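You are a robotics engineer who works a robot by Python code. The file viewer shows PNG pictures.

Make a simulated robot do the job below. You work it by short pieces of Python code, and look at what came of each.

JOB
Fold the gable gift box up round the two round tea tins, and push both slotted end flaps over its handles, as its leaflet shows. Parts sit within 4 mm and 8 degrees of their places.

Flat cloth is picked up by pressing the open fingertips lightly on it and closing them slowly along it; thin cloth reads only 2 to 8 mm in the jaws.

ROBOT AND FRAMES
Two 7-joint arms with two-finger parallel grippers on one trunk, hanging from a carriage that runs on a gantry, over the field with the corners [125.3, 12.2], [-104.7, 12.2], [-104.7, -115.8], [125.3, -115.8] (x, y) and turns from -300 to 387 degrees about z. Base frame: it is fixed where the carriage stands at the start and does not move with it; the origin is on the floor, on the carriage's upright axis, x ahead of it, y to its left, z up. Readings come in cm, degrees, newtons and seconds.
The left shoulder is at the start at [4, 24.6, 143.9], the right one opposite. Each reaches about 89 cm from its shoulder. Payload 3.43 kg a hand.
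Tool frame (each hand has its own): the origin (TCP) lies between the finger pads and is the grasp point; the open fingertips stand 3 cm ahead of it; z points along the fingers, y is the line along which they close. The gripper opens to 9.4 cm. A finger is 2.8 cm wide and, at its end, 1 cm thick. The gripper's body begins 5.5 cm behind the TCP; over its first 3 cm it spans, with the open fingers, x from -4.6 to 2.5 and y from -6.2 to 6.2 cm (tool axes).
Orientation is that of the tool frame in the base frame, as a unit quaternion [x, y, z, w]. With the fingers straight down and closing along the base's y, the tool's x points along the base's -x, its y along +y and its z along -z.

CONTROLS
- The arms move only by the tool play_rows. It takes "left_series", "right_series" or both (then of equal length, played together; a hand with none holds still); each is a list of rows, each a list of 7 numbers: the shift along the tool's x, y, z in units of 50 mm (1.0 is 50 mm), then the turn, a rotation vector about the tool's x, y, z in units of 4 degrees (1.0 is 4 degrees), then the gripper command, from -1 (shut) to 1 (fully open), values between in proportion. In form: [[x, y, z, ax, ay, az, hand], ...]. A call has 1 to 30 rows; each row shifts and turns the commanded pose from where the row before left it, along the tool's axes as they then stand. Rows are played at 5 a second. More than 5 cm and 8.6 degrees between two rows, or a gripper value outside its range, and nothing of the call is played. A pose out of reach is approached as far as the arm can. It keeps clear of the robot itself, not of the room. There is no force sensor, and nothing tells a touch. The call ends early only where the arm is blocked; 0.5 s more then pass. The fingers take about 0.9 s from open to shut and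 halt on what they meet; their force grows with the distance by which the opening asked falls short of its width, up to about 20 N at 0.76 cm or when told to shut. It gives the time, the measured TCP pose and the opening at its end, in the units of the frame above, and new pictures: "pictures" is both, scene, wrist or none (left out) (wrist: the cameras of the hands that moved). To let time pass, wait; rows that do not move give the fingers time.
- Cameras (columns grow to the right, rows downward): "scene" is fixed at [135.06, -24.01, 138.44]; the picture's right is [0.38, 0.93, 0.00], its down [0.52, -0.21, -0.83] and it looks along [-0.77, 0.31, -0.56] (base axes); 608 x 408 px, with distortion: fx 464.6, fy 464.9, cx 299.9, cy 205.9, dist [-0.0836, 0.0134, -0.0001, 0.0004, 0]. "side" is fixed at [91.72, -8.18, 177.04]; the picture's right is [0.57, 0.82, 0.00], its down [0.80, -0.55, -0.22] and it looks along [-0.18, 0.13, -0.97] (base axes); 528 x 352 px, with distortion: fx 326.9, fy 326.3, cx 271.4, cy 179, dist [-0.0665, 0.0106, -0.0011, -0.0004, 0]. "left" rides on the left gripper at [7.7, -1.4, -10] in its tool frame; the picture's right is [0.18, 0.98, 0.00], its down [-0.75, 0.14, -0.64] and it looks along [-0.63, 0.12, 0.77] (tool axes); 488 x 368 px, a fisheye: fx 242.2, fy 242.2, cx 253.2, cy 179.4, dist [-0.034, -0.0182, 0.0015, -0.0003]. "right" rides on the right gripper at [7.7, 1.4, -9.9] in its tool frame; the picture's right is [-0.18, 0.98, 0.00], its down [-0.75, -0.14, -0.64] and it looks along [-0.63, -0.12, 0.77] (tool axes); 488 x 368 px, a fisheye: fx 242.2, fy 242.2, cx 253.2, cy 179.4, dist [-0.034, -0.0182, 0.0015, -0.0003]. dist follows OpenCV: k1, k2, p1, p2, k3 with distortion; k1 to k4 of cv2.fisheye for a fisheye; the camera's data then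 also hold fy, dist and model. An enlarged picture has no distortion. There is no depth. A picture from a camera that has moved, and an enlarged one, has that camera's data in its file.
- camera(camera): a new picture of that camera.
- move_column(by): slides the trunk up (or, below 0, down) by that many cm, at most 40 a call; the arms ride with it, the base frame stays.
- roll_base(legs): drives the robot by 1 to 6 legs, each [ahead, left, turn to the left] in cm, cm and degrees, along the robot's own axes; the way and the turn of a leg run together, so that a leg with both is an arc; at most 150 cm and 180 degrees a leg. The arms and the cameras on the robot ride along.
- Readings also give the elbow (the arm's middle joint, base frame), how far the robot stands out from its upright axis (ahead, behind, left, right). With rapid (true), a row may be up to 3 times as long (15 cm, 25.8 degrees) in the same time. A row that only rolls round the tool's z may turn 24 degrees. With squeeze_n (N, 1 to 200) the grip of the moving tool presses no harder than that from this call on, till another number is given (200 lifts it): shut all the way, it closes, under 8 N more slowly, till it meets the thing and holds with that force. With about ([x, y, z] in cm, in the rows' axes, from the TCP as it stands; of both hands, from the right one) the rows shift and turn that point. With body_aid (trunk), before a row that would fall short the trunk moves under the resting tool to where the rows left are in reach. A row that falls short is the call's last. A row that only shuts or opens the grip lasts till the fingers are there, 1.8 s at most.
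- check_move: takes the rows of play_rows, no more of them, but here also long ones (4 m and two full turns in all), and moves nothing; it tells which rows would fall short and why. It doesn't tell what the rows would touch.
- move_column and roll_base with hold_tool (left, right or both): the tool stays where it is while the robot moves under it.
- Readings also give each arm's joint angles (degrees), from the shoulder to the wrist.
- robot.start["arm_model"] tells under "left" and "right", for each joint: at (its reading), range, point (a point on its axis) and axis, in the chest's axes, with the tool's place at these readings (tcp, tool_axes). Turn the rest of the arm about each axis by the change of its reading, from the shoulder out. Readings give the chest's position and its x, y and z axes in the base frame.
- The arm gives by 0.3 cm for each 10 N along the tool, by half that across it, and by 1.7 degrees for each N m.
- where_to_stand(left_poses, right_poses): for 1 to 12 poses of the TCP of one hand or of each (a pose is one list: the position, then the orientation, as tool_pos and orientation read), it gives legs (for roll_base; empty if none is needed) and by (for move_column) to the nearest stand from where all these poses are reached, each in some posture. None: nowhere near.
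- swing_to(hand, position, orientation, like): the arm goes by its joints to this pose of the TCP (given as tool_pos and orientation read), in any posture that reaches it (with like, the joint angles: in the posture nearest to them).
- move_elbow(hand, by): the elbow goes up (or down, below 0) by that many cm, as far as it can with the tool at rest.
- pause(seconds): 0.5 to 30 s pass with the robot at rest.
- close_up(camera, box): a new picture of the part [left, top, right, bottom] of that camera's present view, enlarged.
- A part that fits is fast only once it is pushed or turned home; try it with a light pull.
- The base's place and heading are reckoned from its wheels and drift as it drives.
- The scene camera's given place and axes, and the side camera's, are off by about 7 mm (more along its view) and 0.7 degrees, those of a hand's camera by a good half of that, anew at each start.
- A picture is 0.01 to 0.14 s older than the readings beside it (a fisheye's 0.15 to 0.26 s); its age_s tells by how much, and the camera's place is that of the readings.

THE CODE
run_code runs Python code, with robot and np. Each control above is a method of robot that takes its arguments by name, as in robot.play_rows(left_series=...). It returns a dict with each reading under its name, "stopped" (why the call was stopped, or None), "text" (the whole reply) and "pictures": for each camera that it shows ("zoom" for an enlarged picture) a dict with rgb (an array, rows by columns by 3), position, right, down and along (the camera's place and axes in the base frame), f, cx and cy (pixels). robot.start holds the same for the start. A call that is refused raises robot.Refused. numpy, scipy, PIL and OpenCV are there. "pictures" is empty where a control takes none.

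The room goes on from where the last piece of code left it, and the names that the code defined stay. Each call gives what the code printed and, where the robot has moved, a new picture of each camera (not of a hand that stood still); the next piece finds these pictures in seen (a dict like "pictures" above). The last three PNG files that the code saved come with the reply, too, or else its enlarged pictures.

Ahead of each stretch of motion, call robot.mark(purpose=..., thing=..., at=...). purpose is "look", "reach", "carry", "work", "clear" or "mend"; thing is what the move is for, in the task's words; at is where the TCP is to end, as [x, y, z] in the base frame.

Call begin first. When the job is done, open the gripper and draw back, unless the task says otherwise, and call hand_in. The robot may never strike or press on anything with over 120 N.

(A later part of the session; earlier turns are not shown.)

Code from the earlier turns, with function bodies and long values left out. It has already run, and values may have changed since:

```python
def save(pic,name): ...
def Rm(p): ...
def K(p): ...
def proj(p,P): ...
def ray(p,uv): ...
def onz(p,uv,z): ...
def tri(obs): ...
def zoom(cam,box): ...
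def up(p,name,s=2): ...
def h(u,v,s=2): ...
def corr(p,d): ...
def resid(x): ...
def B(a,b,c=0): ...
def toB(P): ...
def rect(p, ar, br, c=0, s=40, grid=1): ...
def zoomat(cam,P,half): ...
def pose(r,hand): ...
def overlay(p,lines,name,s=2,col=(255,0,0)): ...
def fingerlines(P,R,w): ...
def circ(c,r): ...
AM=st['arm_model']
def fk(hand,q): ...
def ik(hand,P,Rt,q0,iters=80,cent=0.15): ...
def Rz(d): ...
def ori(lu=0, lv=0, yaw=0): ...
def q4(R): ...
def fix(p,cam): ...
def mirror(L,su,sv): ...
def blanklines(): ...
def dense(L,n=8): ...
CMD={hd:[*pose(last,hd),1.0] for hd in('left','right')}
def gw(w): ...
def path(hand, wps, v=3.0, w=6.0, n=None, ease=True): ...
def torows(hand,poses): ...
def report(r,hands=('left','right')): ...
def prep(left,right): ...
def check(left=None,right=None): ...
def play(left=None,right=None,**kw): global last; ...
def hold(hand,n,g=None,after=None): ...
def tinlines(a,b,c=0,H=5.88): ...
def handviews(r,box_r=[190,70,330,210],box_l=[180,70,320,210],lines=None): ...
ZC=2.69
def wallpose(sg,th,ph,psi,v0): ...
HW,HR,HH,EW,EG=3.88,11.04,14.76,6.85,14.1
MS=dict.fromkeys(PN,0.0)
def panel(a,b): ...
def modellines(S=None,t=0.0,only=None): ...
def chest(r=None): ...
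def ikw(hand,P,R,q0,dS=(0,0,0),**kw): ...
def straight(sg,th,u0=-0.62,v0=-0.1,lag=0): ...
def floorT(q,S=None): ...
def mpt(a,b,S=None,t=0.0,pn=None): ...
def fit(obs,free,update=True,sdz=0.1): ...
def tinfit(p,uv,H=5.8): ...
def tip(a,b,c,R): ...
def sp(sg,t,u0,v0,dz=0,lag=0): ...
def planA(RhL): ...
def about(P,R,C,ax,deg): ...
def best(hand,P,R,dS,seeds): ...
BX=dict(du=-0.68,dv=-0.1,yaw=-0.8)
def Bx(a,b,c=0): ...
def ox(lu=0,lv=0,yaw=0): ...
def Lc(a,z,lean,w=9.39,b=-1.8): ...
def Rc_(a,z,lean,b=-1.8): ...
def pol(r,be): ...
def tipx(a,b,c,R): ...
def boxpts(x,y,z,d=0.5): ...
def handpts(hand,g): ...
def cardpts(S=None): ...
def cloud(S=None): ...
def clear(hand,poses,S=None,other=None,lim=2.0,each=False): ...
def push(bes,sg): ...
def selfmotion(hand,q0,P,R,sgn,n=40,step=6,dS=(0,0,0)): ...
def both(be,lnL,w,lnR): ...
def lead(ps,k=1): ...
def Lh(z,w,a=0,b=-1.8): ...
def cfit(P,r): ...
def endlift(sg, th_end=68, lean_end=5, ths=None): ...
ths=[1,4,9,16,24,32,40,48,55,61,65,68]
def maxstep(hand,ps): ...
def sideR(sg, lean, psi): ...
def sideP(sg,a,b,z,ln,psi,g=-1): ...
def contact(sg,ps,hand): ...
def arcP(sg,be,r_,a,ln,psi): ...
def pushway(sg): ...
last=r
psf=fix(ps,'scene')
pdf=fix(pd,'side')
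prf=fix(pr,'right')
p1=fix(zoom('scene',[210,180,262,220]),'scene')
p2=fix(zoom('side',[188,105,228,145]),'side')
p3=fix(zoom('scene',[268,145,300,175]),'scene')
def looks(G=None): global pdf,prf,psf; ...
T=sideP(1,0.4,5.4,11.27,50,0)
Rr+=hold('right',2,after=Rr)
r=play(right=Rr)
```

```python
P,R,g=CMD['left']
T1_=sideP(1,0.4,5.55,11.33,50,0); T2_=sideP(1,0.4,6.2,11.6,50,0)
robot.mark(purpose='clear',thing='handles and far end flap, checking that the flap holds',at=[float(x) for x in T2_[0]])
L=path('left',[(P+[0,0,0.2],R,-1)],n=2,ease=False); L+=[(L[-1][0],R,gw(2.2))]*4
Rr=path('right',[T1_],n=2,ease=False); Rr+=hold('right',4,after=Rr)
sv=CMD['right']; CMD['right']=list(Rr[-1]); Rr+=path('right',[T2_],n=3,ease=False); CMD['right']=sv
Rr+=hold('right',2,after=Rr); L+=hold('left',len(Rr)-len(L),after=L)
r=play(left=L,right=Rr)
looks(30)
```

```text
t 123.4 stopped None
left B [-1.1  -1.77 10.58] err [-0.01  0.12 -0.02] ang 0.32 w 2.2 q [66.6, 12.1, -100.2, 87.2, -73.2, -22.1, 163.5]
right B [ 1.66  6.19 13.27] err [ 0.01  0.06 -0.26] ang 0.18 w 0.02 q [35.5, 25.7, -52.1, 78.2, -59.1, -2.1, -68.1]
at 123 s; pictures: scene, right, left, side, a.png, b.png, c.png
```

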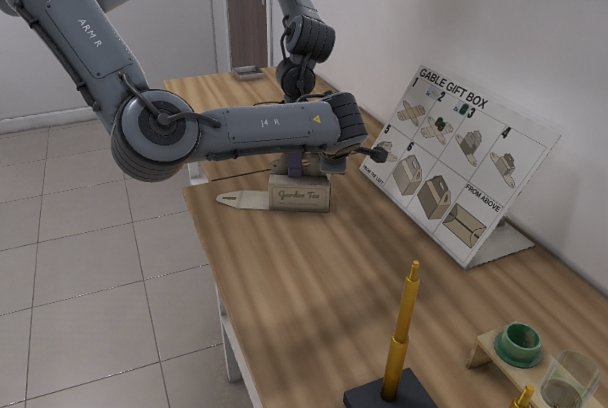

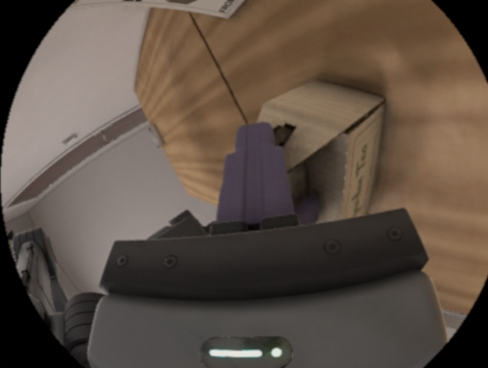

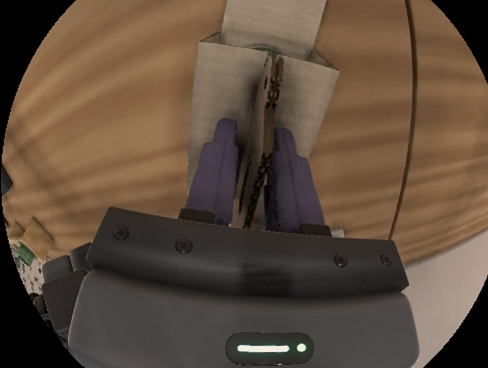

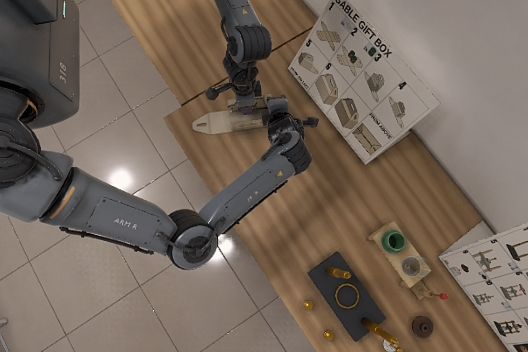

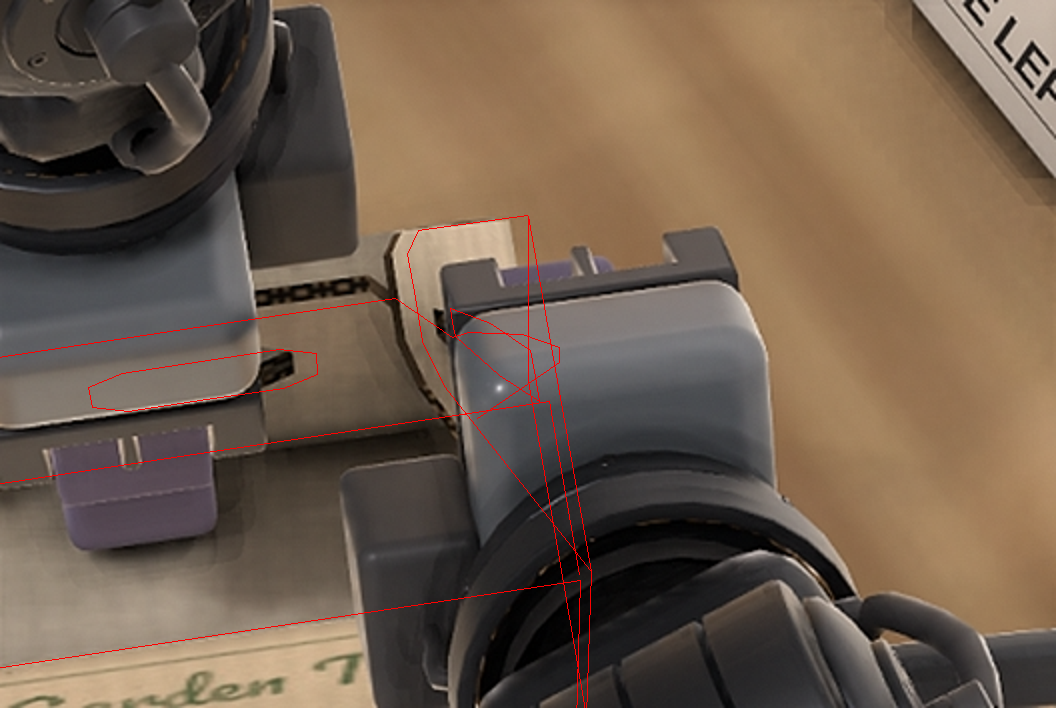

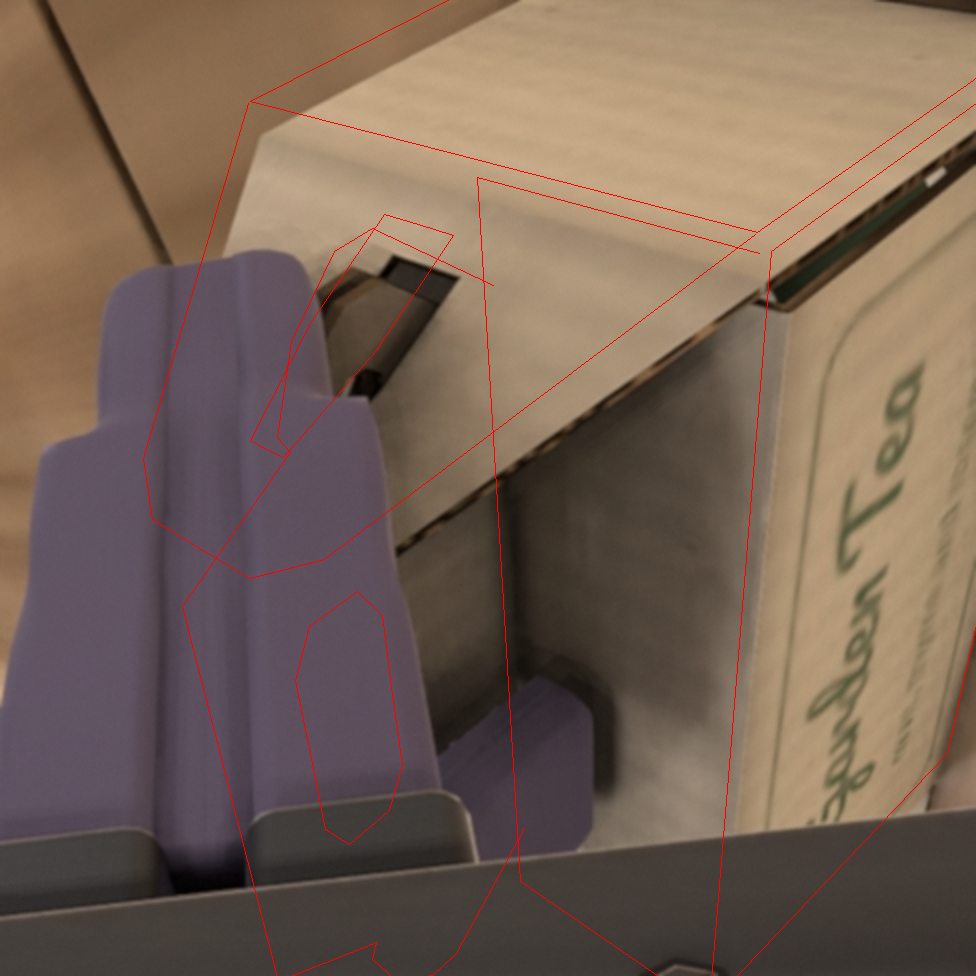

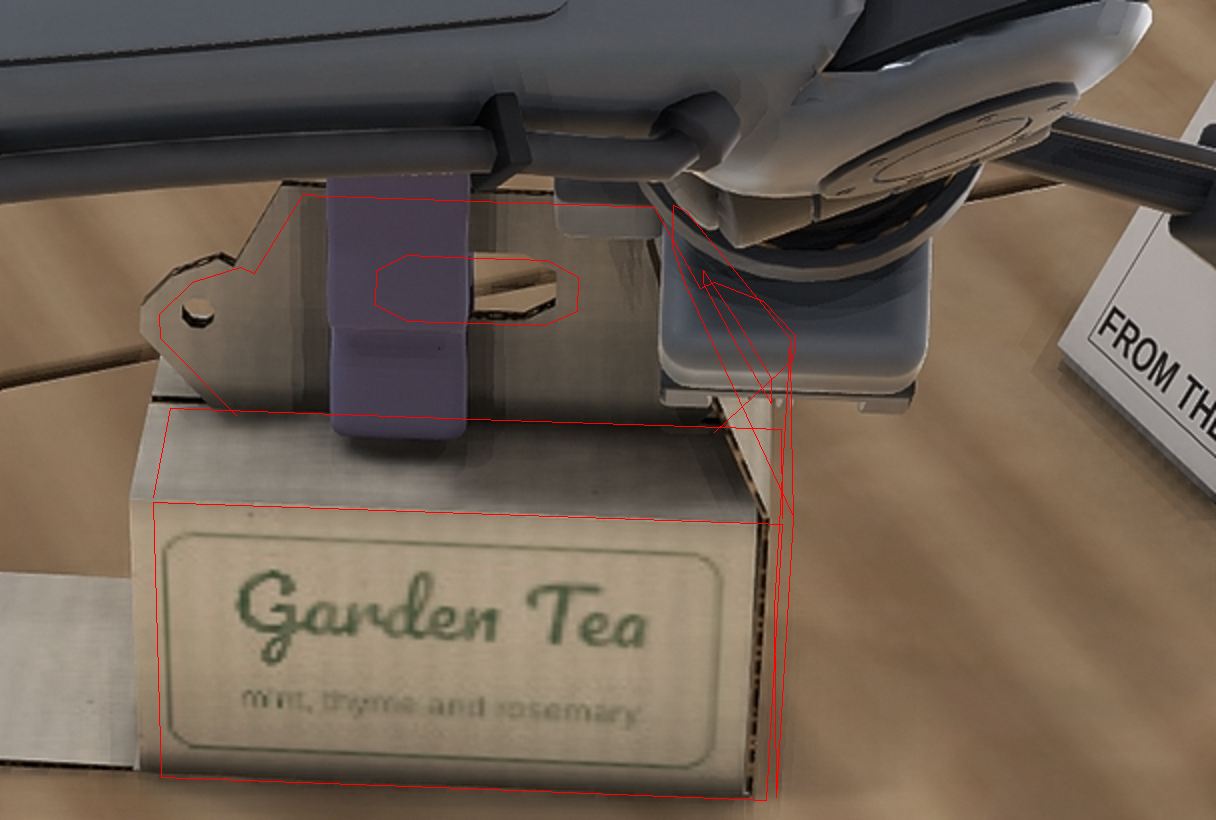

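```python
pl=fix(zoom('left',[185,15,350,140]),'left'); up(pl,'a.png')
pd2=fix(zoom('side',[188,85,288,150]),'side'); up(pd2,'b.png')
ps2=fix(zoom('scene',[210,135,340,222]),'scene'); up(ps2,'c.png')
```

```text
at 123 s; pictures: a.png, b.png, c.png
```

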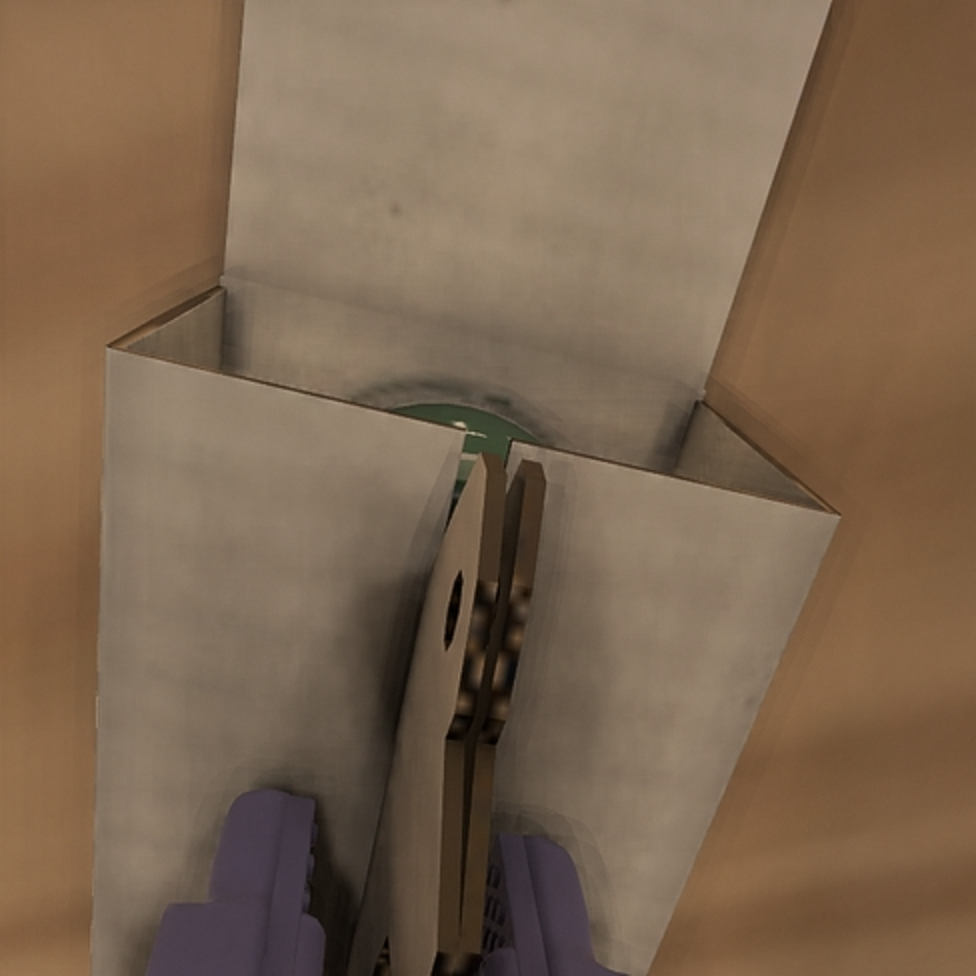

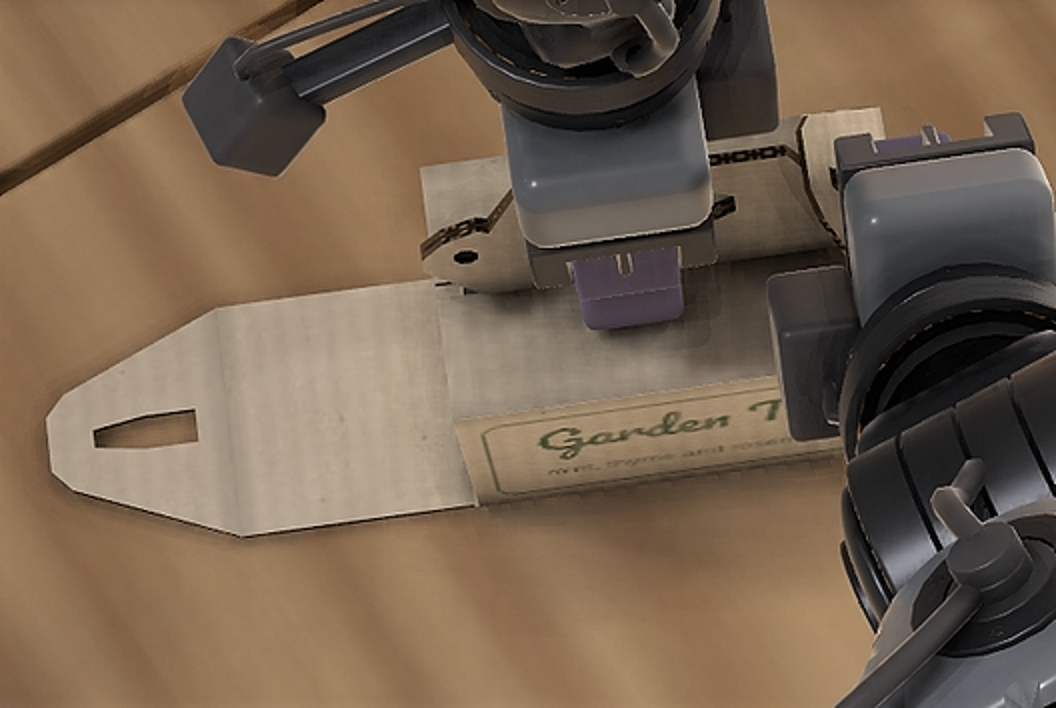

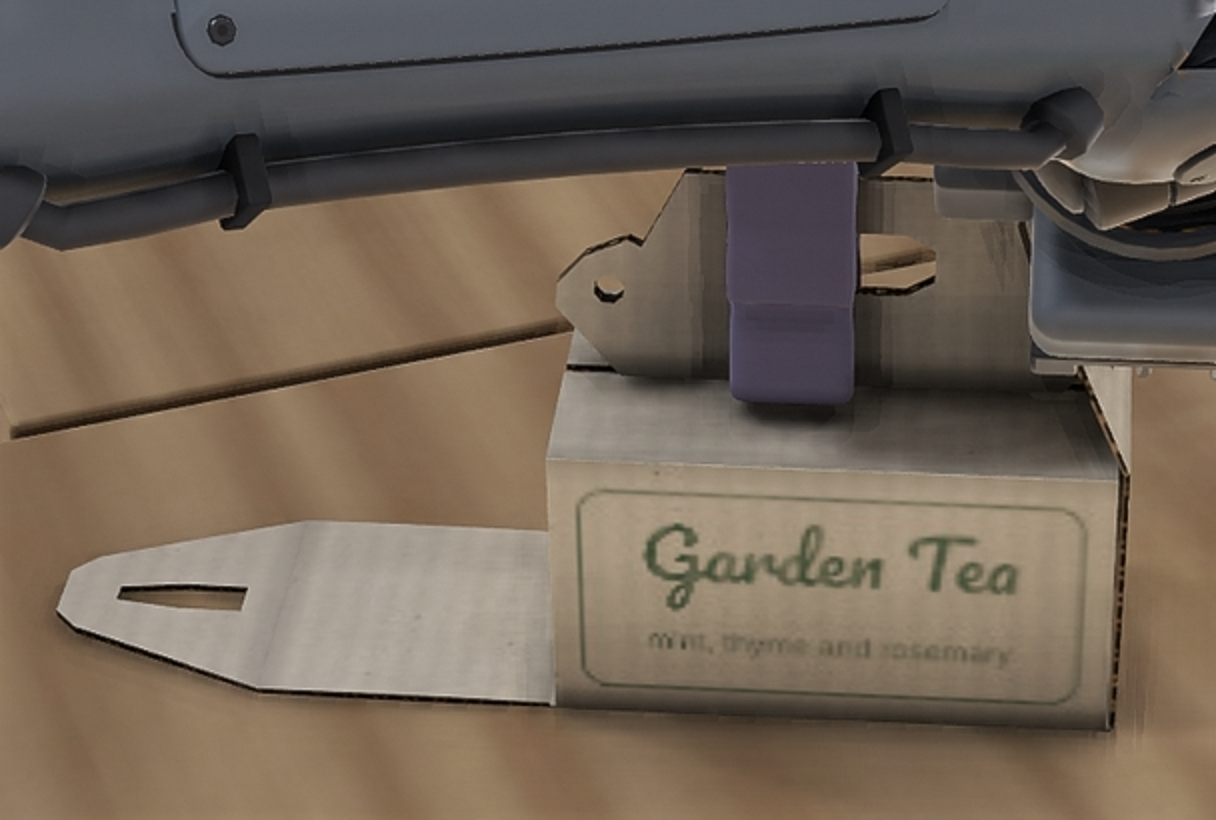

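```python
obs=[(pl,(107,347),(HR,-6.7,0.16,'W+')),(pl,(840,515),(-HR,-6.7,0.16,'W-')),(pl,(465,428),(HH,-6.7,0.16,'R+')),(pl,(511,439),(-HH,-6.7,0.16,'R-')),
(pl,(490,585),(18.05,-6.15,0.08,'H+')),(pl,(520,592),(-18.05,-6.15,0.08,'H-')),(pl,(464,718),(18.47,-5.1,0.08,'H+')),(pl,(493,722),(-18.47,-5.1,0.08,'H-')),
(pl,(448,955),(20.25,-3.75,0.08,'H+')),(pl,(472,955),(-20.25,-3.75,0.08,'H-')),(pl,(222,277),(3.85,-6.85,0,'F')),(pl,(703,391),(-3.85,-6.85,0,'F')),
(pd2,(218,308),(-3.85,-14.1,0,'E-')),(pd2,(241,535),(3.85,-14.1,0,'E-')),(pd2,(46,414),(-0.9,-19.65,0,'G-')),(pd2,(52,472),(0.9,-19.65,0,'G-')),(pd2,(477,505),(3.85,-6.85,0,'F')),
(pd2,(421,167),(-HR,-6.7,0.16,'W-')),(pd2,(456,419),(HR,-6.7,0.16,'W+')),
(ps2,(303,520),(-3.85,-14.1,0,'E-')),(ps2,(258,688),(3.85,-14.1,0,'E-')),(ps2,(72,570),(-0.9,-19.65,0,'G-')),(ps2,(56,608),(0.9,-19.65,0,'G-')),
(ps2,(548,458),(HR,-6.7,0.16,'W+')),(ps2,(1119,480),(HR,6.7,0.16,'W+')),(ps2,(1109,729),(HW,6.7,0.16,'W+')),(ps2,(686,172),(20.25,-3.75,0.16,'H+')),(ps2,(642,245),(18.32,-4.8,0.16,'H+'))]
fit(obs,['du','dv','yaw','W+','W-','R+','R-','H+','H-','E-','G-'])
for nm,ab in [('root+',(HH,-6.7,0.08,'R+')),('root-',(-HH,-6.7,0.08,'R-')),('peak+',(18.47,-5.1,0.08,'H+')),('peak-',(-18.47,-5.1,0.08,'H-')),('top+',(20.25,-3.75,0.08,'H+'))]:
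    print(nm,toB(mpt(ab[0],ab[1],MS,*ab[2:])))
overlay(pl,modellines(MS,0.08),'a.png'); overlay(ps2,modellines(MS,0.16,['W+','R+','H+','E+','G+','E-','G-']),'c.png'); overlay(pd2,modellines(MS,0.16,['W+','R+','H+','E+','G+','E-','G-']),'b.png')
print(ths)
```

```text
{'du': (-1.26, 0.05), 'dv': (-0.64, 0.02), 'yaw': (-1.39, 0.21), 'W+': (88.19, 0.46), 'W-': (90.74, 0.49), 'R+': (90.04, 1.04), 'R-': (91.4, 1.94), 'H+': (-86.08, 1.08), 'H-': (-91.59, 2.13), 'E-': (0.6, 0.56), 'G-': (0.84, 1.3)}
res [0.18 0.12 0.2  0.13 0.08 0.03 0.09 0.03 0.05 0.06 0.21 0.18 0.1  0.08 0.14 0.02 0.06 0.12 0.17 0.02 0.12 0.12 0.08 0.13 0.12 0.11 0.1  0.09]
root+ [-1.03 -7.35  7.19]
root- [-1.49 -7.34  6.94]
peak+ [-1.13 -5.75 10.9 ]
peak- [-1.42 -5.74 10.65]
top+ [-1.17 -4.4  12.68]
[1, 4, 9, 16, 24, 32, 40, 48, 55, 61, 65, 68]
at 123 s; pictures: a.png, c.png, b.png
```

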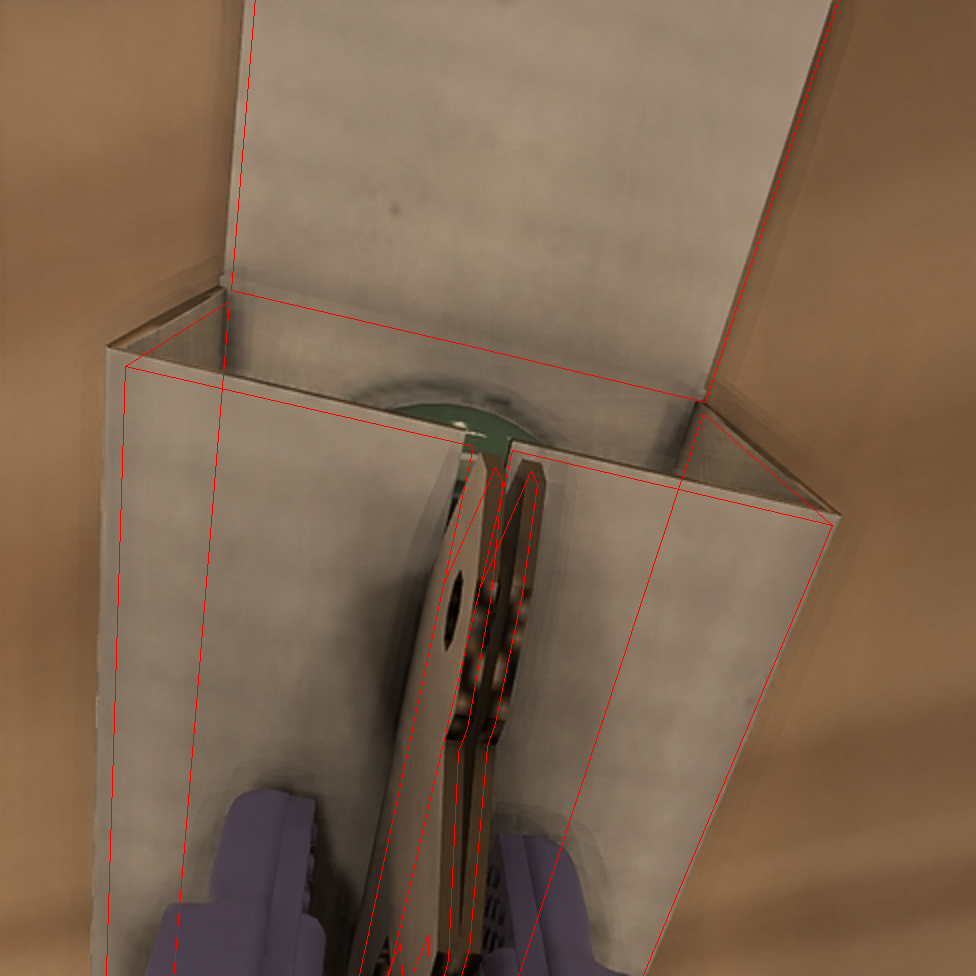

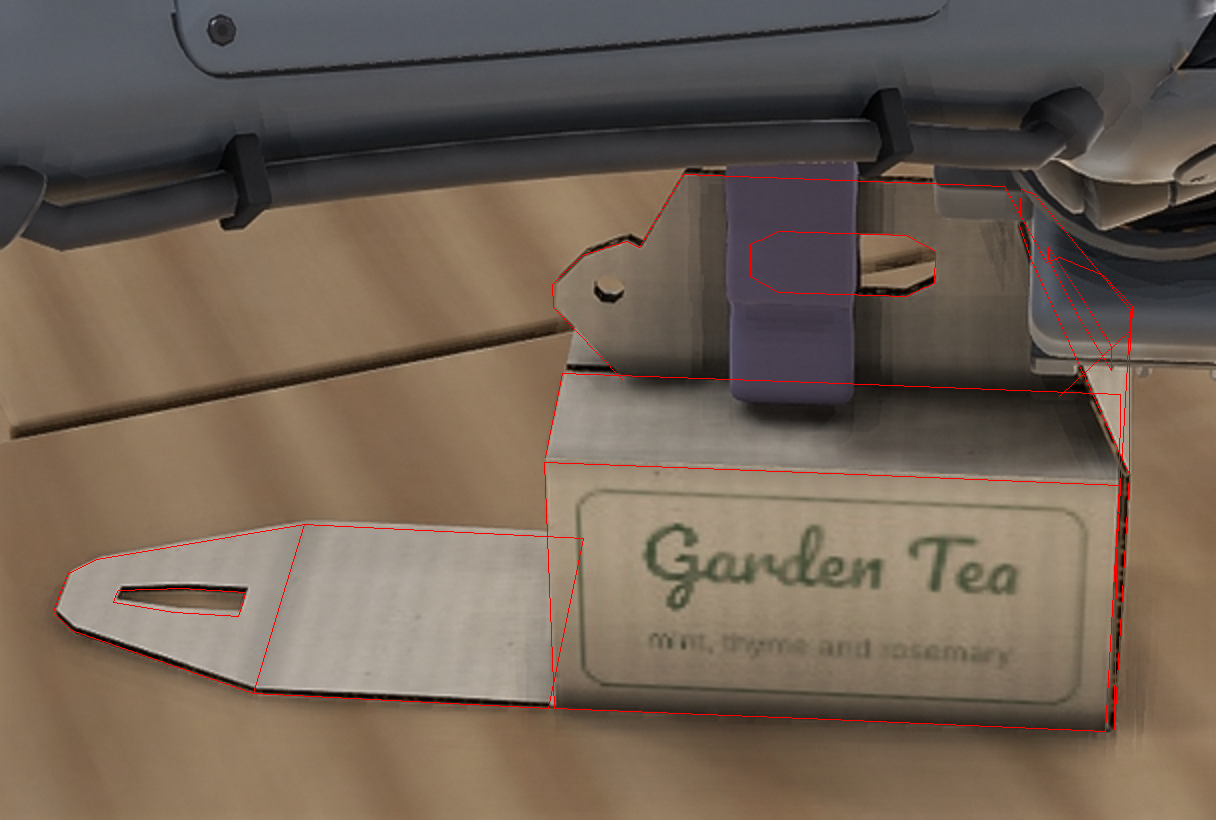

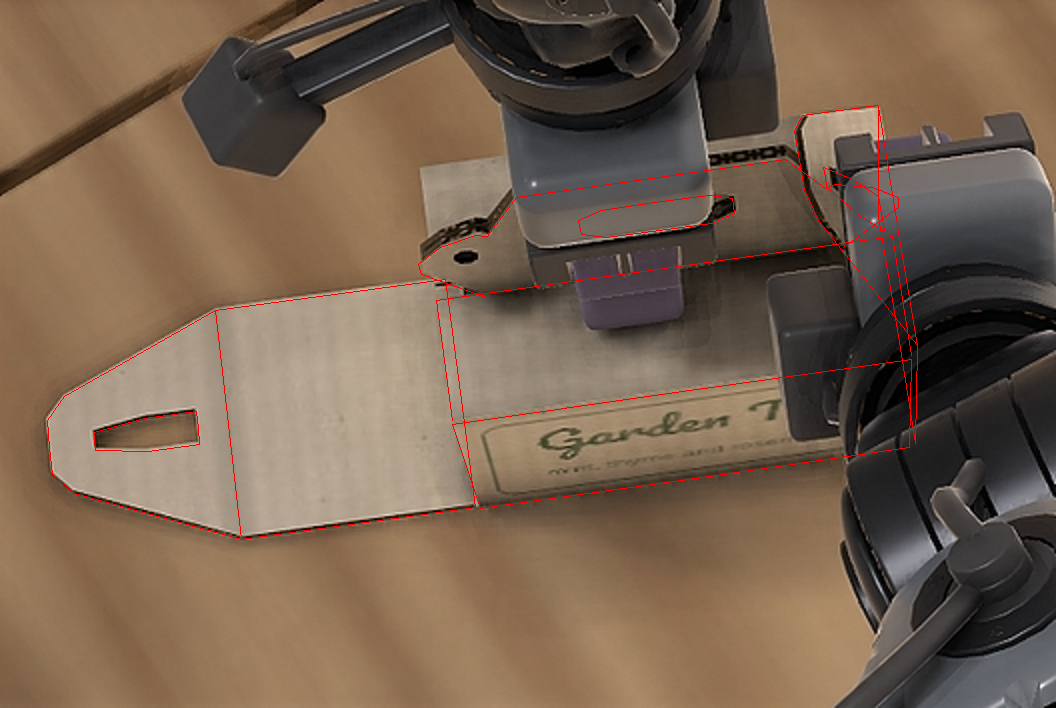

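```python
BX.update(du=-1.26,dv=-0.62,yaw=-1.3)
MS.update({'du':-1.26,'dv':-0.62,'yaw':-1.3,'W+':89,'W-':89.5,'R+':89,'R-':89,'H+':-85.5,'H-':-86,'G+':29})
print(AM['left'].keys() if isinstance(AM,dict) else AM)
print([j['range'] for j in robot.start['arm_model']['left']['joints']] if 'joints' in robot.start['arm_model']['left'] else robot.start['arm_model']['left'])
def pushwayL():
    return [arcP(-1,be,r_,a,ln,psi) for be,r_,a,ln,psi in((17.5,10.6,1.1,55,25),(23,10.5,0.9,55,25),(31,10.5,0.8,55,24),(39,10.5,0.7,54,22),(47,10.6,0.6,54,19),(55,10.8,0.5,53,16),(63,11.1,0.4,52,12),(70,11.5,0.4,51,8),(76,12.0,0.4,50,4),(80,12.4,0.4,50,1))]
q=np.array(last['left_joint angles'],float)
seq=[(Bx(0,-7,11.5),ox(),1),(Bx(0,-13.4,ZC),ox(),1)]+endlift(-1,ths=[30,68])+pushwayL()[::2]+[sideP(-1,0.4,5.7,11.4,50,0)]
for P,R,g in seq:
    q,e,m=ikw('left',P,R,q,iters=50); print(np.round(toB(P),1),np.round(q),round(e,2),round(m,1))
print()
q=np.array(last['left_joint angles'],float)
for P,R,g in seq[:4]+pushway(-1)[::2]+[sideP(-1,0.4,5.7,11.4,50,0)]:
    q,e,m=ikw('left',P,R,q,iters=50); print(np.round(toB(P),1),np.round(toB(P-20*R[:,2]),1),np.round(q),round(e,2),round(m,1))
print(toB(chest()[0]))
```

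```text
dict_keys(['at', 'range', 'point', 'axis', 'slides', 'tcp', 'tool_axes'])
{'at': [30.55, -8.93, 18.01, 77.91, -48.22, -112.41, 34.46], 'range': [[-66.0, 170.0], [-23.0, 147.0], [-147.0, 147.0], [2.0, 144.0], [-84.0, 84.0], [-115.0, 115.0], [-172.0, 172.0]], 'point': [[4.0, 17.32, 0.0], [4.0, 24.62, 0.0], [9.1, 23.04, -8.65], [23.65, 20.32, -27.44], [50.95, 27.18, -23.14], [56.91, 23.09, -20.16], [56.91, 23.09, -25.66]], 'axis': [[0.0, -1.0, 0.0], [0.8612, 0.0, 0.5082], [-0.5021, 0.1552, 0.8508], [0.1913, -0.9395, 0.2843], [-0.3143, 0.2157, 0.9245], [-0.5658, -0.8245, 0.0], [0.0, 0.0, 1.0]], 'slides': [False, False, False, False, False, False, False], 'tcp': [56.91, 23.09, -39.16], 'tool_axes': [[-1.0, -0.0001, 0.0], [-0.0001, 1.0, 0.0], [0.0, 0.0, -1.0]]}
[-1.4 -7.6 11.5] [ 63.  14. -99.  98. -78. -28. 172.] 0.09 0.0
[ -1.6 -14.    2.7] [ 36.  16. -83.  91. -78. -51. 156.] 0.0 5.7
[ -1.5 -13.1   6. ] [ 48.  15. -93.  97. -79. -42. 168.] 0.0 4.3
[ -1.5 -10.    8.9] [ 55.  15. -96. 100. -80. -41. 172.] 0.03 0.0
[ -5.  -19.9   3. ] [  6.  49. -83. 106.   9.  -7. 110.] 0.0 37.8
[ -4.7 -18.8   5.2] [  0.  49. -71. 110.   1.  -9. 108.] 0.0 33.9
[ -4.5 -16.8   7.6] [ -0.  49. -63. 113. -12. -11. 109.] 0.0 30.9
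[ -4.3 -14.3   9.8] [  3.  47. -55. 114. -28. -13. 112.] 0.0 30.1
[ -4.2 -11.9  11.7] [  9.  44. -51. 112. -44. -12. 114.] 0.0 32.0
[-4.1 -6.3 13.3] [ 20.  41. -52. 105. -52.  -6. 116.] 0.0 32.1

[-1.4 -7.6 11.5] [-1.4 -7.6 31.5] [ 63.  14. -99.  98. -78. -28. 172.] 0.09 0.0
[ -1.6 -14.    2.7] [ -1.6 -14.   22.7] [ 36.  16. -83.  91. -78. -51. 156.] 0.0 5.7
[ -1.5 -13.1   6. ] [ -1.5 -13.1  26. ] [ 48.  15. -93.  97. -79. -42. 168.] 0.0 4.3
[ -1.5 -10.    8.9] [ -1.5 -11.7  28.8] [ 55.  15. -96. 100. -80. -41. 172.] 0.03 0.0
[ -5.  -17.9   3. ] [-19.7 -10.6  14.5] [ 31.  40. -84.  90. -45.  14.  95.] 0.0 39.4
[ -4.7 -16.8   5.2] [-19.5  -9.8  16.7] [ 29.  40. -77.  93. -49.  11.  96.] 0.0 35.3
[ -4.5 -15.2   7.6] [-19.7  -9.6  19.4] [ 27.  43. -72.  98. -49.   7. 101.] 0.0 35.4
[ -4.3 -13.4   9.8] [-19.6  -9.7  22.2] [ 24.  44. -66. 104. -48.   1. 108.] 0.0 36.5
[ -4.2 -11.5  11.7] [-19.5 -10.1  24.5] [ 19.  45. -59. 109. -47.  -5. 114.] 0.0 35.4
[-4.1 -6.3 13.3] [-19.4  -5.9  26.2] [ 22.  42. -55. 105. -50.  -5. 117.] 0.0 34.0
[  0.22 -41.25  59.39]
at 123 s; pictures: none, as the robot has not moved
```

```python
q0=np.array(last['left_joint angles'],float)
print('elbow',toB(np.array(last['left_elbow'])) if 'left_elbow' in last else [k for k in last])
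for P,R,g in [CMD['left'],endlift(-1,ths=[68])[0],(Bx(0,-13.4,ZC),ox(),1)]:
    print('pose',toB(P))
    for sg in(1,-1):
        for q,e,m,el in selfmotion('left',q0,P,R,sg,n=12,step=9)[::2]:
            print(sg,np.round(q),round(e,2),round(m,1),np.round(toB(el)))
```

```text
elbow [-28.16  -6.16  45.2 ]
pose [-1.09 -1.89 10.6 ]
1 [ 63.  13. -95.  86. -77. -26. 161.] 0.0 6.9 [-28.  -7.  44.]
1 [ 55.  13. -83.  84. -84. -34. 158.] 0.01 0.0 [-28.  -9.  40.]
1 [ 54.  13. -83.  84. -84. -34. 157.] 0.27 0.0 [-28.  -9.  40.]
1 [ 54.  13. -83.  84. -84. -34. 157.] 0.27 0.0 [-28.  -9.  40.]
1 [ 54.  13. -83.  84. -84. -34. 157.] 0.27 0.0 [-28.  -9.  40.]
1 [ 54.  13. -83.  84. -84. -34. 157.] 0.27 0.0 [-28.  -9.  40.]
-1 [  71.   11. -106.   88.  -70.  -18.  166.] 0.0 5.9 [-28.  -5.  47.]
-1 [  78.    8. -117.   90.  -62.  -12.  171.] 0.0 0.6 [-26.  -4.  51.]
-1 [  80.    7. -119.   90.  -60.  -10.  172.] 0.14 0.0 [-25.  -4.  52.]
-1 [  80.    7. -119.   90.  -60.  -10.  172.] 0.15 0.0 [-25.  -4.  52.]
-1 [  80.    7. -119.   90.  -60.  -10.  172.] 0.15 0.0 [-25.  -4.  52.]
-1 [  80.    7. -119.   90.  -60.  -10.  172.] 0.15 0.0 [-25.  -4.  52.]
pose [-1.47 -9.99  8.92]
1 [ 51.  15. -91.  99. -83. -44. 171.] 0.0 1.4 [-30. -11.  38.]
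1 [ 49.  16. -89.  99. -84. -45. 170.] 0.17 0.0 [-30. -12.  38.]
1 [ 49.  16. -89.  99. -84. -45. 170.] 0.18 0.0 [-30. -12.  38.]
1 [ 49.  16. -89.  99. -84. -45. 170.] 0.18 0.0 [-30. -12.  38.]
1 [ 49.  16. -89.  99. -84. -45. 170.] 0.18 0.0 [-30. -12.  38.]
1 [ 49.  16. -89.  99. -84. -45. 170.] 0.18 0.0 [-30. -12.  38.]
-1 [ 57.  15. -98. 100. -78. -39. 172.] 0.24 0.0 [-30.  -9.  41.]
-1 [ 57.  15. -99. 100. -77. -39. 172.] 0.29 0.0 [-30.  -9.  41.]
-1 [ 58.  15. -99. 100. -77. -39. 172.] 0.3 0.0 [-30.  -9.  41.]
-1 [ 58.  15. -99. 100. -77. -39. 172.] 0.3 0.0 [-30.  -9.  41.]
-1 [ 58.  15. -99. 100. -77. -39. 172.] 0.3 0.0 [-30.  -9.  41.]
-1 [ 58.  15. -99. 100. -77. -39. 172.] 0.3 0.0 [-30.  -9.  41.]
pose [ -1.56 -14.02   2.69]
1 [  51.   14. -103.   93.  -69.  -39.  166.] 0.0 6.2 [-29. -11.  38.]
1 [ 43.  16. -92.  92. -74. -46. 160.] 0.0 9.6 [-30. -14.  35.]
1 [ 34.  16. -80.  91. -80. -53. 154.] 0.0 4.5 [-30. -18.  32.]
1 [ 26.  14. -69.  90. -84. -61. 149.] 0.03 0.0 [-30. -21.  30.]
1 [ 22.  13. -64.  90. -84. -64. 146.] 0.86 0.0 [-29. -23.  29.]
1 [ 20.  13. -61.  89. -84. -66. 144.] 1.34 0.0 [-29. -24.  28.]
-1 [  59.   11. -114.   95.  -62.  -32.  172.] 0.0 0.1 [-27.  -9.  41.]
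-1 [  60.   10. -115.   95.  -62.  -32.  172.] 0.11 0.0 [-27.  -8.  41.]
-1 [  60.   10. -115.   95.  -62.  -32.  172.] 0.11 0.0 [-27.  -8.  41.]
-1 [  60.   10. -115.   95.  -62.  -32.  172.] 0.11 0.0 [-27.  -8.  41.]
-1 [  60.   10. -115.   95.  -62.  -32.  172.] 0.11 0.0 [-27.  -8.  41.]
-1 [  60.   10. -115.   95.  -62.  -32.  172.] 0.11 0.0 [-27.  -8.  41.]
at 123 s; pictures: none, as the robot has not moved
```

```python
Lr=path('left',[(Bx(0,-4,11.6),ox(),gw(6)),(Bx(0,-10.5,11.0),ox(),gw(8.7)),(Bx(0,-13.3,6.5),ox(),gw(8.7)),(Bx(0,-13.4,ZC),ox(),gw(8.7))],v=2.2)
print(len(Lr),maxstep('left',Lr))
check(left=Lr+endlift(-1,ths=ths))
clear('left',Lr,lim=1.5)
```

```text
11 (np.float64(2.3376020413484335), np.float64(0.24642195580311346))
23 rows: left hand would fall short: row 6 (row 6: joint 5, 7 at its end (1 is at the shoulder); short by 1.8 cm and 0.0 degrees; another posture of the arm reaches the last pose; with body_aid the robot looks for a place from which the rows are in reach)
left {('fing', 'H-'): (1.05, 0), ('fing', 'R-'): (0.68, 0), ('fing', 'R+'): (0.67, 0), ('fing', 'H+'): (1.29, 0), ('fing', 'W-'): (1.41, 3), ('fing', 'W+'): (1.41, 3), ('fing', 'G-'): (0.61, 10), ('fing', 'E-'): (0.6, 10), ('fing', 'table'): (0.0, 10)}
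at 123 s; pictures: scene, side
```

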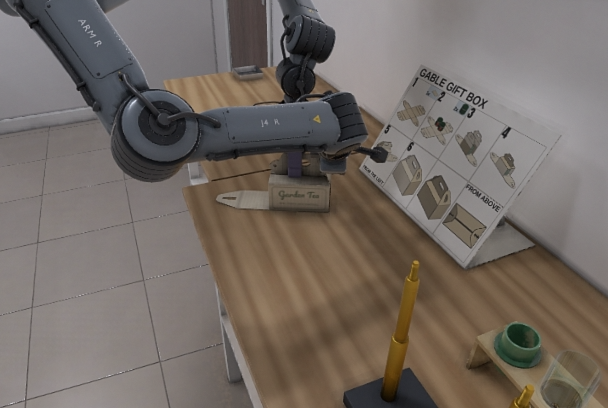

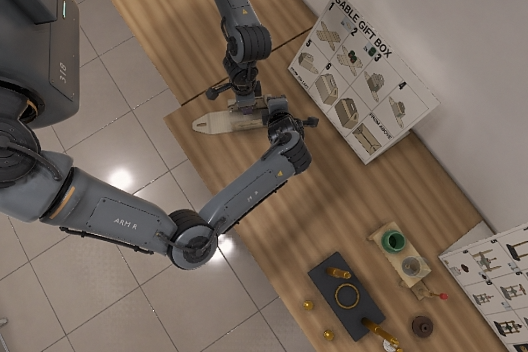

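```python
def margins(hand,seq,dS,q=None):
    q=np.array(last[hand+'_joint angles'],float) if q is None else q; out=[]
    for P,R,g in seq:
        q,e,m=ikw(hand,P,R,q,dS,iters=60); out.append((round(float(m),0) if e<0.1 else -round(float(e),1)))
    return out,np.round(q)
seqv=[CMD['left'],(Bx(0,-7,11.3),ox(),1),(Bx(0,-10.5,10),ox(),1),(Bx(0,-13.4,ZC),ox(),1)]+endlift(-1,ths=[30,55,68])
for dS in[(0,0,0),(0,0,4),(0,0,8),(0,0,12),(0,-5,0),(0,-10,0),(0,-5,5),(5,0,0),(-5,0,0),(10,0,0),(8,0,5)]:
    print(dS,margins('left',seqv,dS),margins('right',[CMD['right']],dS))
for lv in(-8,-15):
    s2=[(tipx(0,b,z,ox(0,lv)),ox(0,lv),1) for b,z in((-7,8.3),(-10.5,7),(-13.4,0),(-12.5,3),(-9.5,6))]
    print(lv,margins('left',s2,(0,0,0)))
for lu in(-8,-15):
    s2=[(tipx(0,b,z,ox(lu,0)),ox(lu,0),1) for b,z in((-7,8.3),(-10.5,7),(-13.4,0),(-12.5,3),(-9.5,6))]
    print('lu',lu,margins('left',s2,(0,0,0)))
```

```text
(0, 0, 0) ([7.0, 0.0, -0.4, 5.0, 4.0, 0.0, 0.0], array([ 55.,  15., -96., 100., -80., -41., 172.])) ([34.0], array([ 42.,  30., -65.,  81., -50.,   4., -61.]))
(0, 0, 4) ([8.0, 6.0, 6.0, 18.0, 28.0, 26.0, 26.0], array([ -3.,   7., -39., 100., -29., -89.,  67.])) ([35.0], array([ 40.,  27., -65.,  73., -49.,   5., -67.]))
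(0, 0, 8) ([10.0, 6.0, 6.0, 36.0, 33.0, 33.0, 33.0], array([  2.,  10., -43.,  92., -36., -81.,  79.])) ([36.0], array([ 39.,  23., -66.,  64., -48.,   8., -73.]))
(0, 0, 12) ([18.0, 21.0, 31.0, 34.0, 34.0, 35.0, 35.0], array([  6.,  12., -51.,  84., -32., -73.,  81.])) ([38.0], array([ 39.,  18., -68.,  53., -46.,  12., -79.]))
(0, -5, 0) ([8.0, 7.0, 5.0, 7.0, 6.0, 6.0, 6.0], array([ 56.,  15., -92.,  92., -78., -38., 163.])) ([32.0], array([ 49.,  24., -68.,  67., -52.,  10., -64.]))
(0, -10, 0) ([8.0, 8.0, 8.0, 9.0, 7.0, 7.0, 7.0], array([ 56.,  14., -87.,  83., -77., -37., 153.])) ([31.0], array([ 56.,  17., -73.,  50., -53.,  19., -68.]))
(0, -5, 5) ([9.0, 7.0, 7.0, 20.0, 26.0, 26.0, 27.0], array([  3.,   4., -34.,  91., -36., -86.,  70.])) ([34.0], array([ 47.,  20., -69.,  56., -50.,  13., -71.]))
(5, 0, 0) ([9.0, 2.0, 0.0, 8.0, 7.0, 4.0, 4.0], array([ 55.,  24., -96., 106., -78., -42., 168.])) ([34.0], array([ 43.,  23., -65.,  78., -50.,   0., -60.]))
(-5, 0, 0) ([6.0, -0.1, -0.7, 3.0, 3.0, 0.0, -0.1], array([ 52.,   7., -93.,  92., -83., -42., 172.])) ([33.0], array([ 42.,  36., -65.,  82., -51.,   8., -63.]))
(10, 0, 0) ([10.0, 7.0, 5.0, 11.0, 9.0, 9.0, 9.0], array([ 52.,  33., -93., 111., -75., -42., 162.])) ([35.0], array([ 43.,  17., -66.,  74., -49.,  -3., -60.]))
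(8, 0, 5) ([11.0, 10.0, 9.0, 20.0, 7.0, 7.0, 8.0], array([ 30.,  29., -71., 100., -76., -56., 142.])) ([37.0], array([ 40.,  16., -66.,  65., -47.,   1., -68.]))
-8 ([-0.4, -1.6, 30.0, 27.0, 22.0], array([ -5.,   9., -40., 108., -27., -93.,  67.]))
-15 ([-1.5, -2.9, 36.0, 31.0, 27.0], array([  2.,  18., -53., 111., -25., -88.,  79.]))
lu -8 ([10.0, 8.0, 13.0, 9.0, 10.0], array([ 49.,  23., -87., 102., -74., -38., 159.]))
lu -15 ([15.0, 14.0, 22.0, 15.0, 14.0], array([ 39.,  28., -76., 104., -70., -39., 147.]))
at 123 s; pictures: none, as the robot has not moved
```

```python
for dz in(8,10,12):
    print(dz,margins('left',seqv+pushway(-1)[::3]+[sideP(-1,0.4,5.7,11.4,50,0)],(0,0,dz)))
T=(Bx(0,-5.5,12.0),ox(),gw(8.7))
Lr=path('left',[(Bx(0,-2.5,11.7),ox(),gw(5.5)),T],v=1.5)
print(len(Lr)); clear('left',Lr,lim=1.5,other=[tuple(CMD['right'])])
robot.mark(purpose='reach',thing='near end wall of the gift box',at=[float(x) for x in Bx(0,-13.4,ZC)])
r=play(left=Lr)
r=robot.move_column(by=10,hold_tool='both'); last=r; report(r); print(toB(chest()[0]))
```

```text
8 ([10.0, 6.0, 6.0, 36.0, 33.0, 33.0, 33.0, 20.0, 30.0, 36.0, 40.0, 36.0], array([ 18.,  35., -54.,  90., -48.,  -3., 104.]))
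10 ([13.0, 7.0, 27.0, 35.0, 33.0, 34.0, 34.0, 21.0, 30.0, 36.0, 40.0, 37.0], array([ 17.,  34., -54.,  86., -47.,  -2., 101.]))
12 ([18.0, 21.0, 31.0, 34.0, 34.0, 35.0, 35.0, 22.0, 30.0, 36.0, 41.0, 37.0], array([ 17.,  32., -54.,  81., -47.,  -1.,  98.]))
4
left {('fing', 'R-'): (1.19, 0), ('fing', 'R+'): (1.18, 0)}
t 124.6 stopped None
left B [-1.31 -5.93 12.02] err [0.07 0.19 0.02] ang 0.25 w 8.69 q [66.5, 13.7, -100.6, 96.5, -76.2, -24.3, 171.3]
t 126.8 stopped None
left B [-1.55 -5.93 11.9 ] err [-0.16  0.19 -0.1 ] ang 0.37 w 8.69 q [58.6, 10.5, -106.7, 81.1, -62.5, -26.8, 157.9]
right B [ 1.66  6.16 13.23] err [ 0.01  0.04 -0.3 ] ang 0.18 w 0.02 q [34.9, 18.1, -57.0, 55.9, -52.7, 5.0, -83.1]
[  0.18 -41.16  69.49]
at 127 s; pictures: scene, left, side
```

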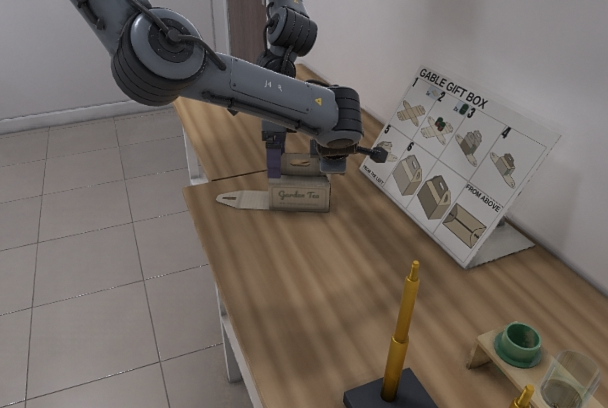

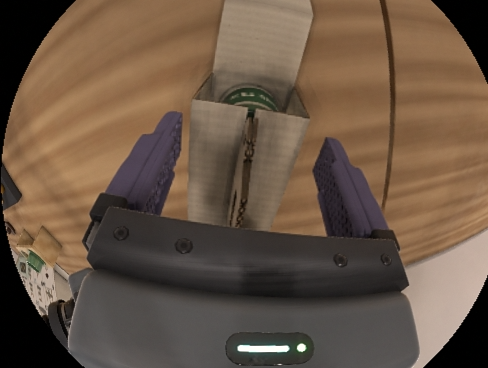

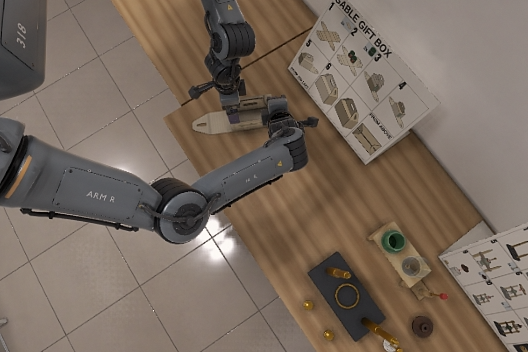

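```python
g9=gw(9.0)
Lr=path('left',[(Bx(0,-10.5,10.8),ox(),g9),(Bx(0,-13.2,6.5),ox(),g9),(Bx(0,-13.4,ZC),ox(),g9)],v=2.0)
Lr+=hold('left',2,after=Lr)
TR=sideP(1,0.4,6.15,11.5,50,0); print(toB(TR[0]),toB(CMD['right'][0]))
Rr=path('right',[TR],n=4)
clear('left',Lr,lim=1.0)
c=check(left=Lr+endlift(-1,ths=ths))
if 'fall short' not in c['text']:
    r=play(left=Lr,right=Rr)
    pl=fix(zoom('left',[120,20,400,230]),'left'); up(pl,'a.png')
    ps2=fix(zoom('scene',[200,150,300,222]),'scene'); overlay(ps2,modellines(MS,0.0,['E-','G-']),'b.png')
    pd2=fix(zoom('side',[188,70,300,150]),'side'); up(pd2,'c.png')
```

```text
[ 1.58  5.47 13.43] [ 1.65  6.13 13.53]
left {('fing', 'G-'): (0.76, 10), ('fing', 'E-'): (0.75, 8), ('fing', 'table'): (0.0, 8)}
23 rows: every row is in reach
t 129.1 stopped None
left B [ -1.64 -13.63   2.72] err [-0.07  0.39  0.03] ang 0.13 w 8.99 q [45.3, 8.8, -110.3, 73.6, -50.1, -34.5, 149.5]
right B [ 1.64  5.6  13.31] err [ 0.06  0.13 -0.12] ang 0.19 w 0.02 q [33.6, 18.8, -56.6, 57.9, -52.0, 4.1, -82.4]
at 129 s; pictures: scene, right, left, side, a.png, b.png, c.png
```

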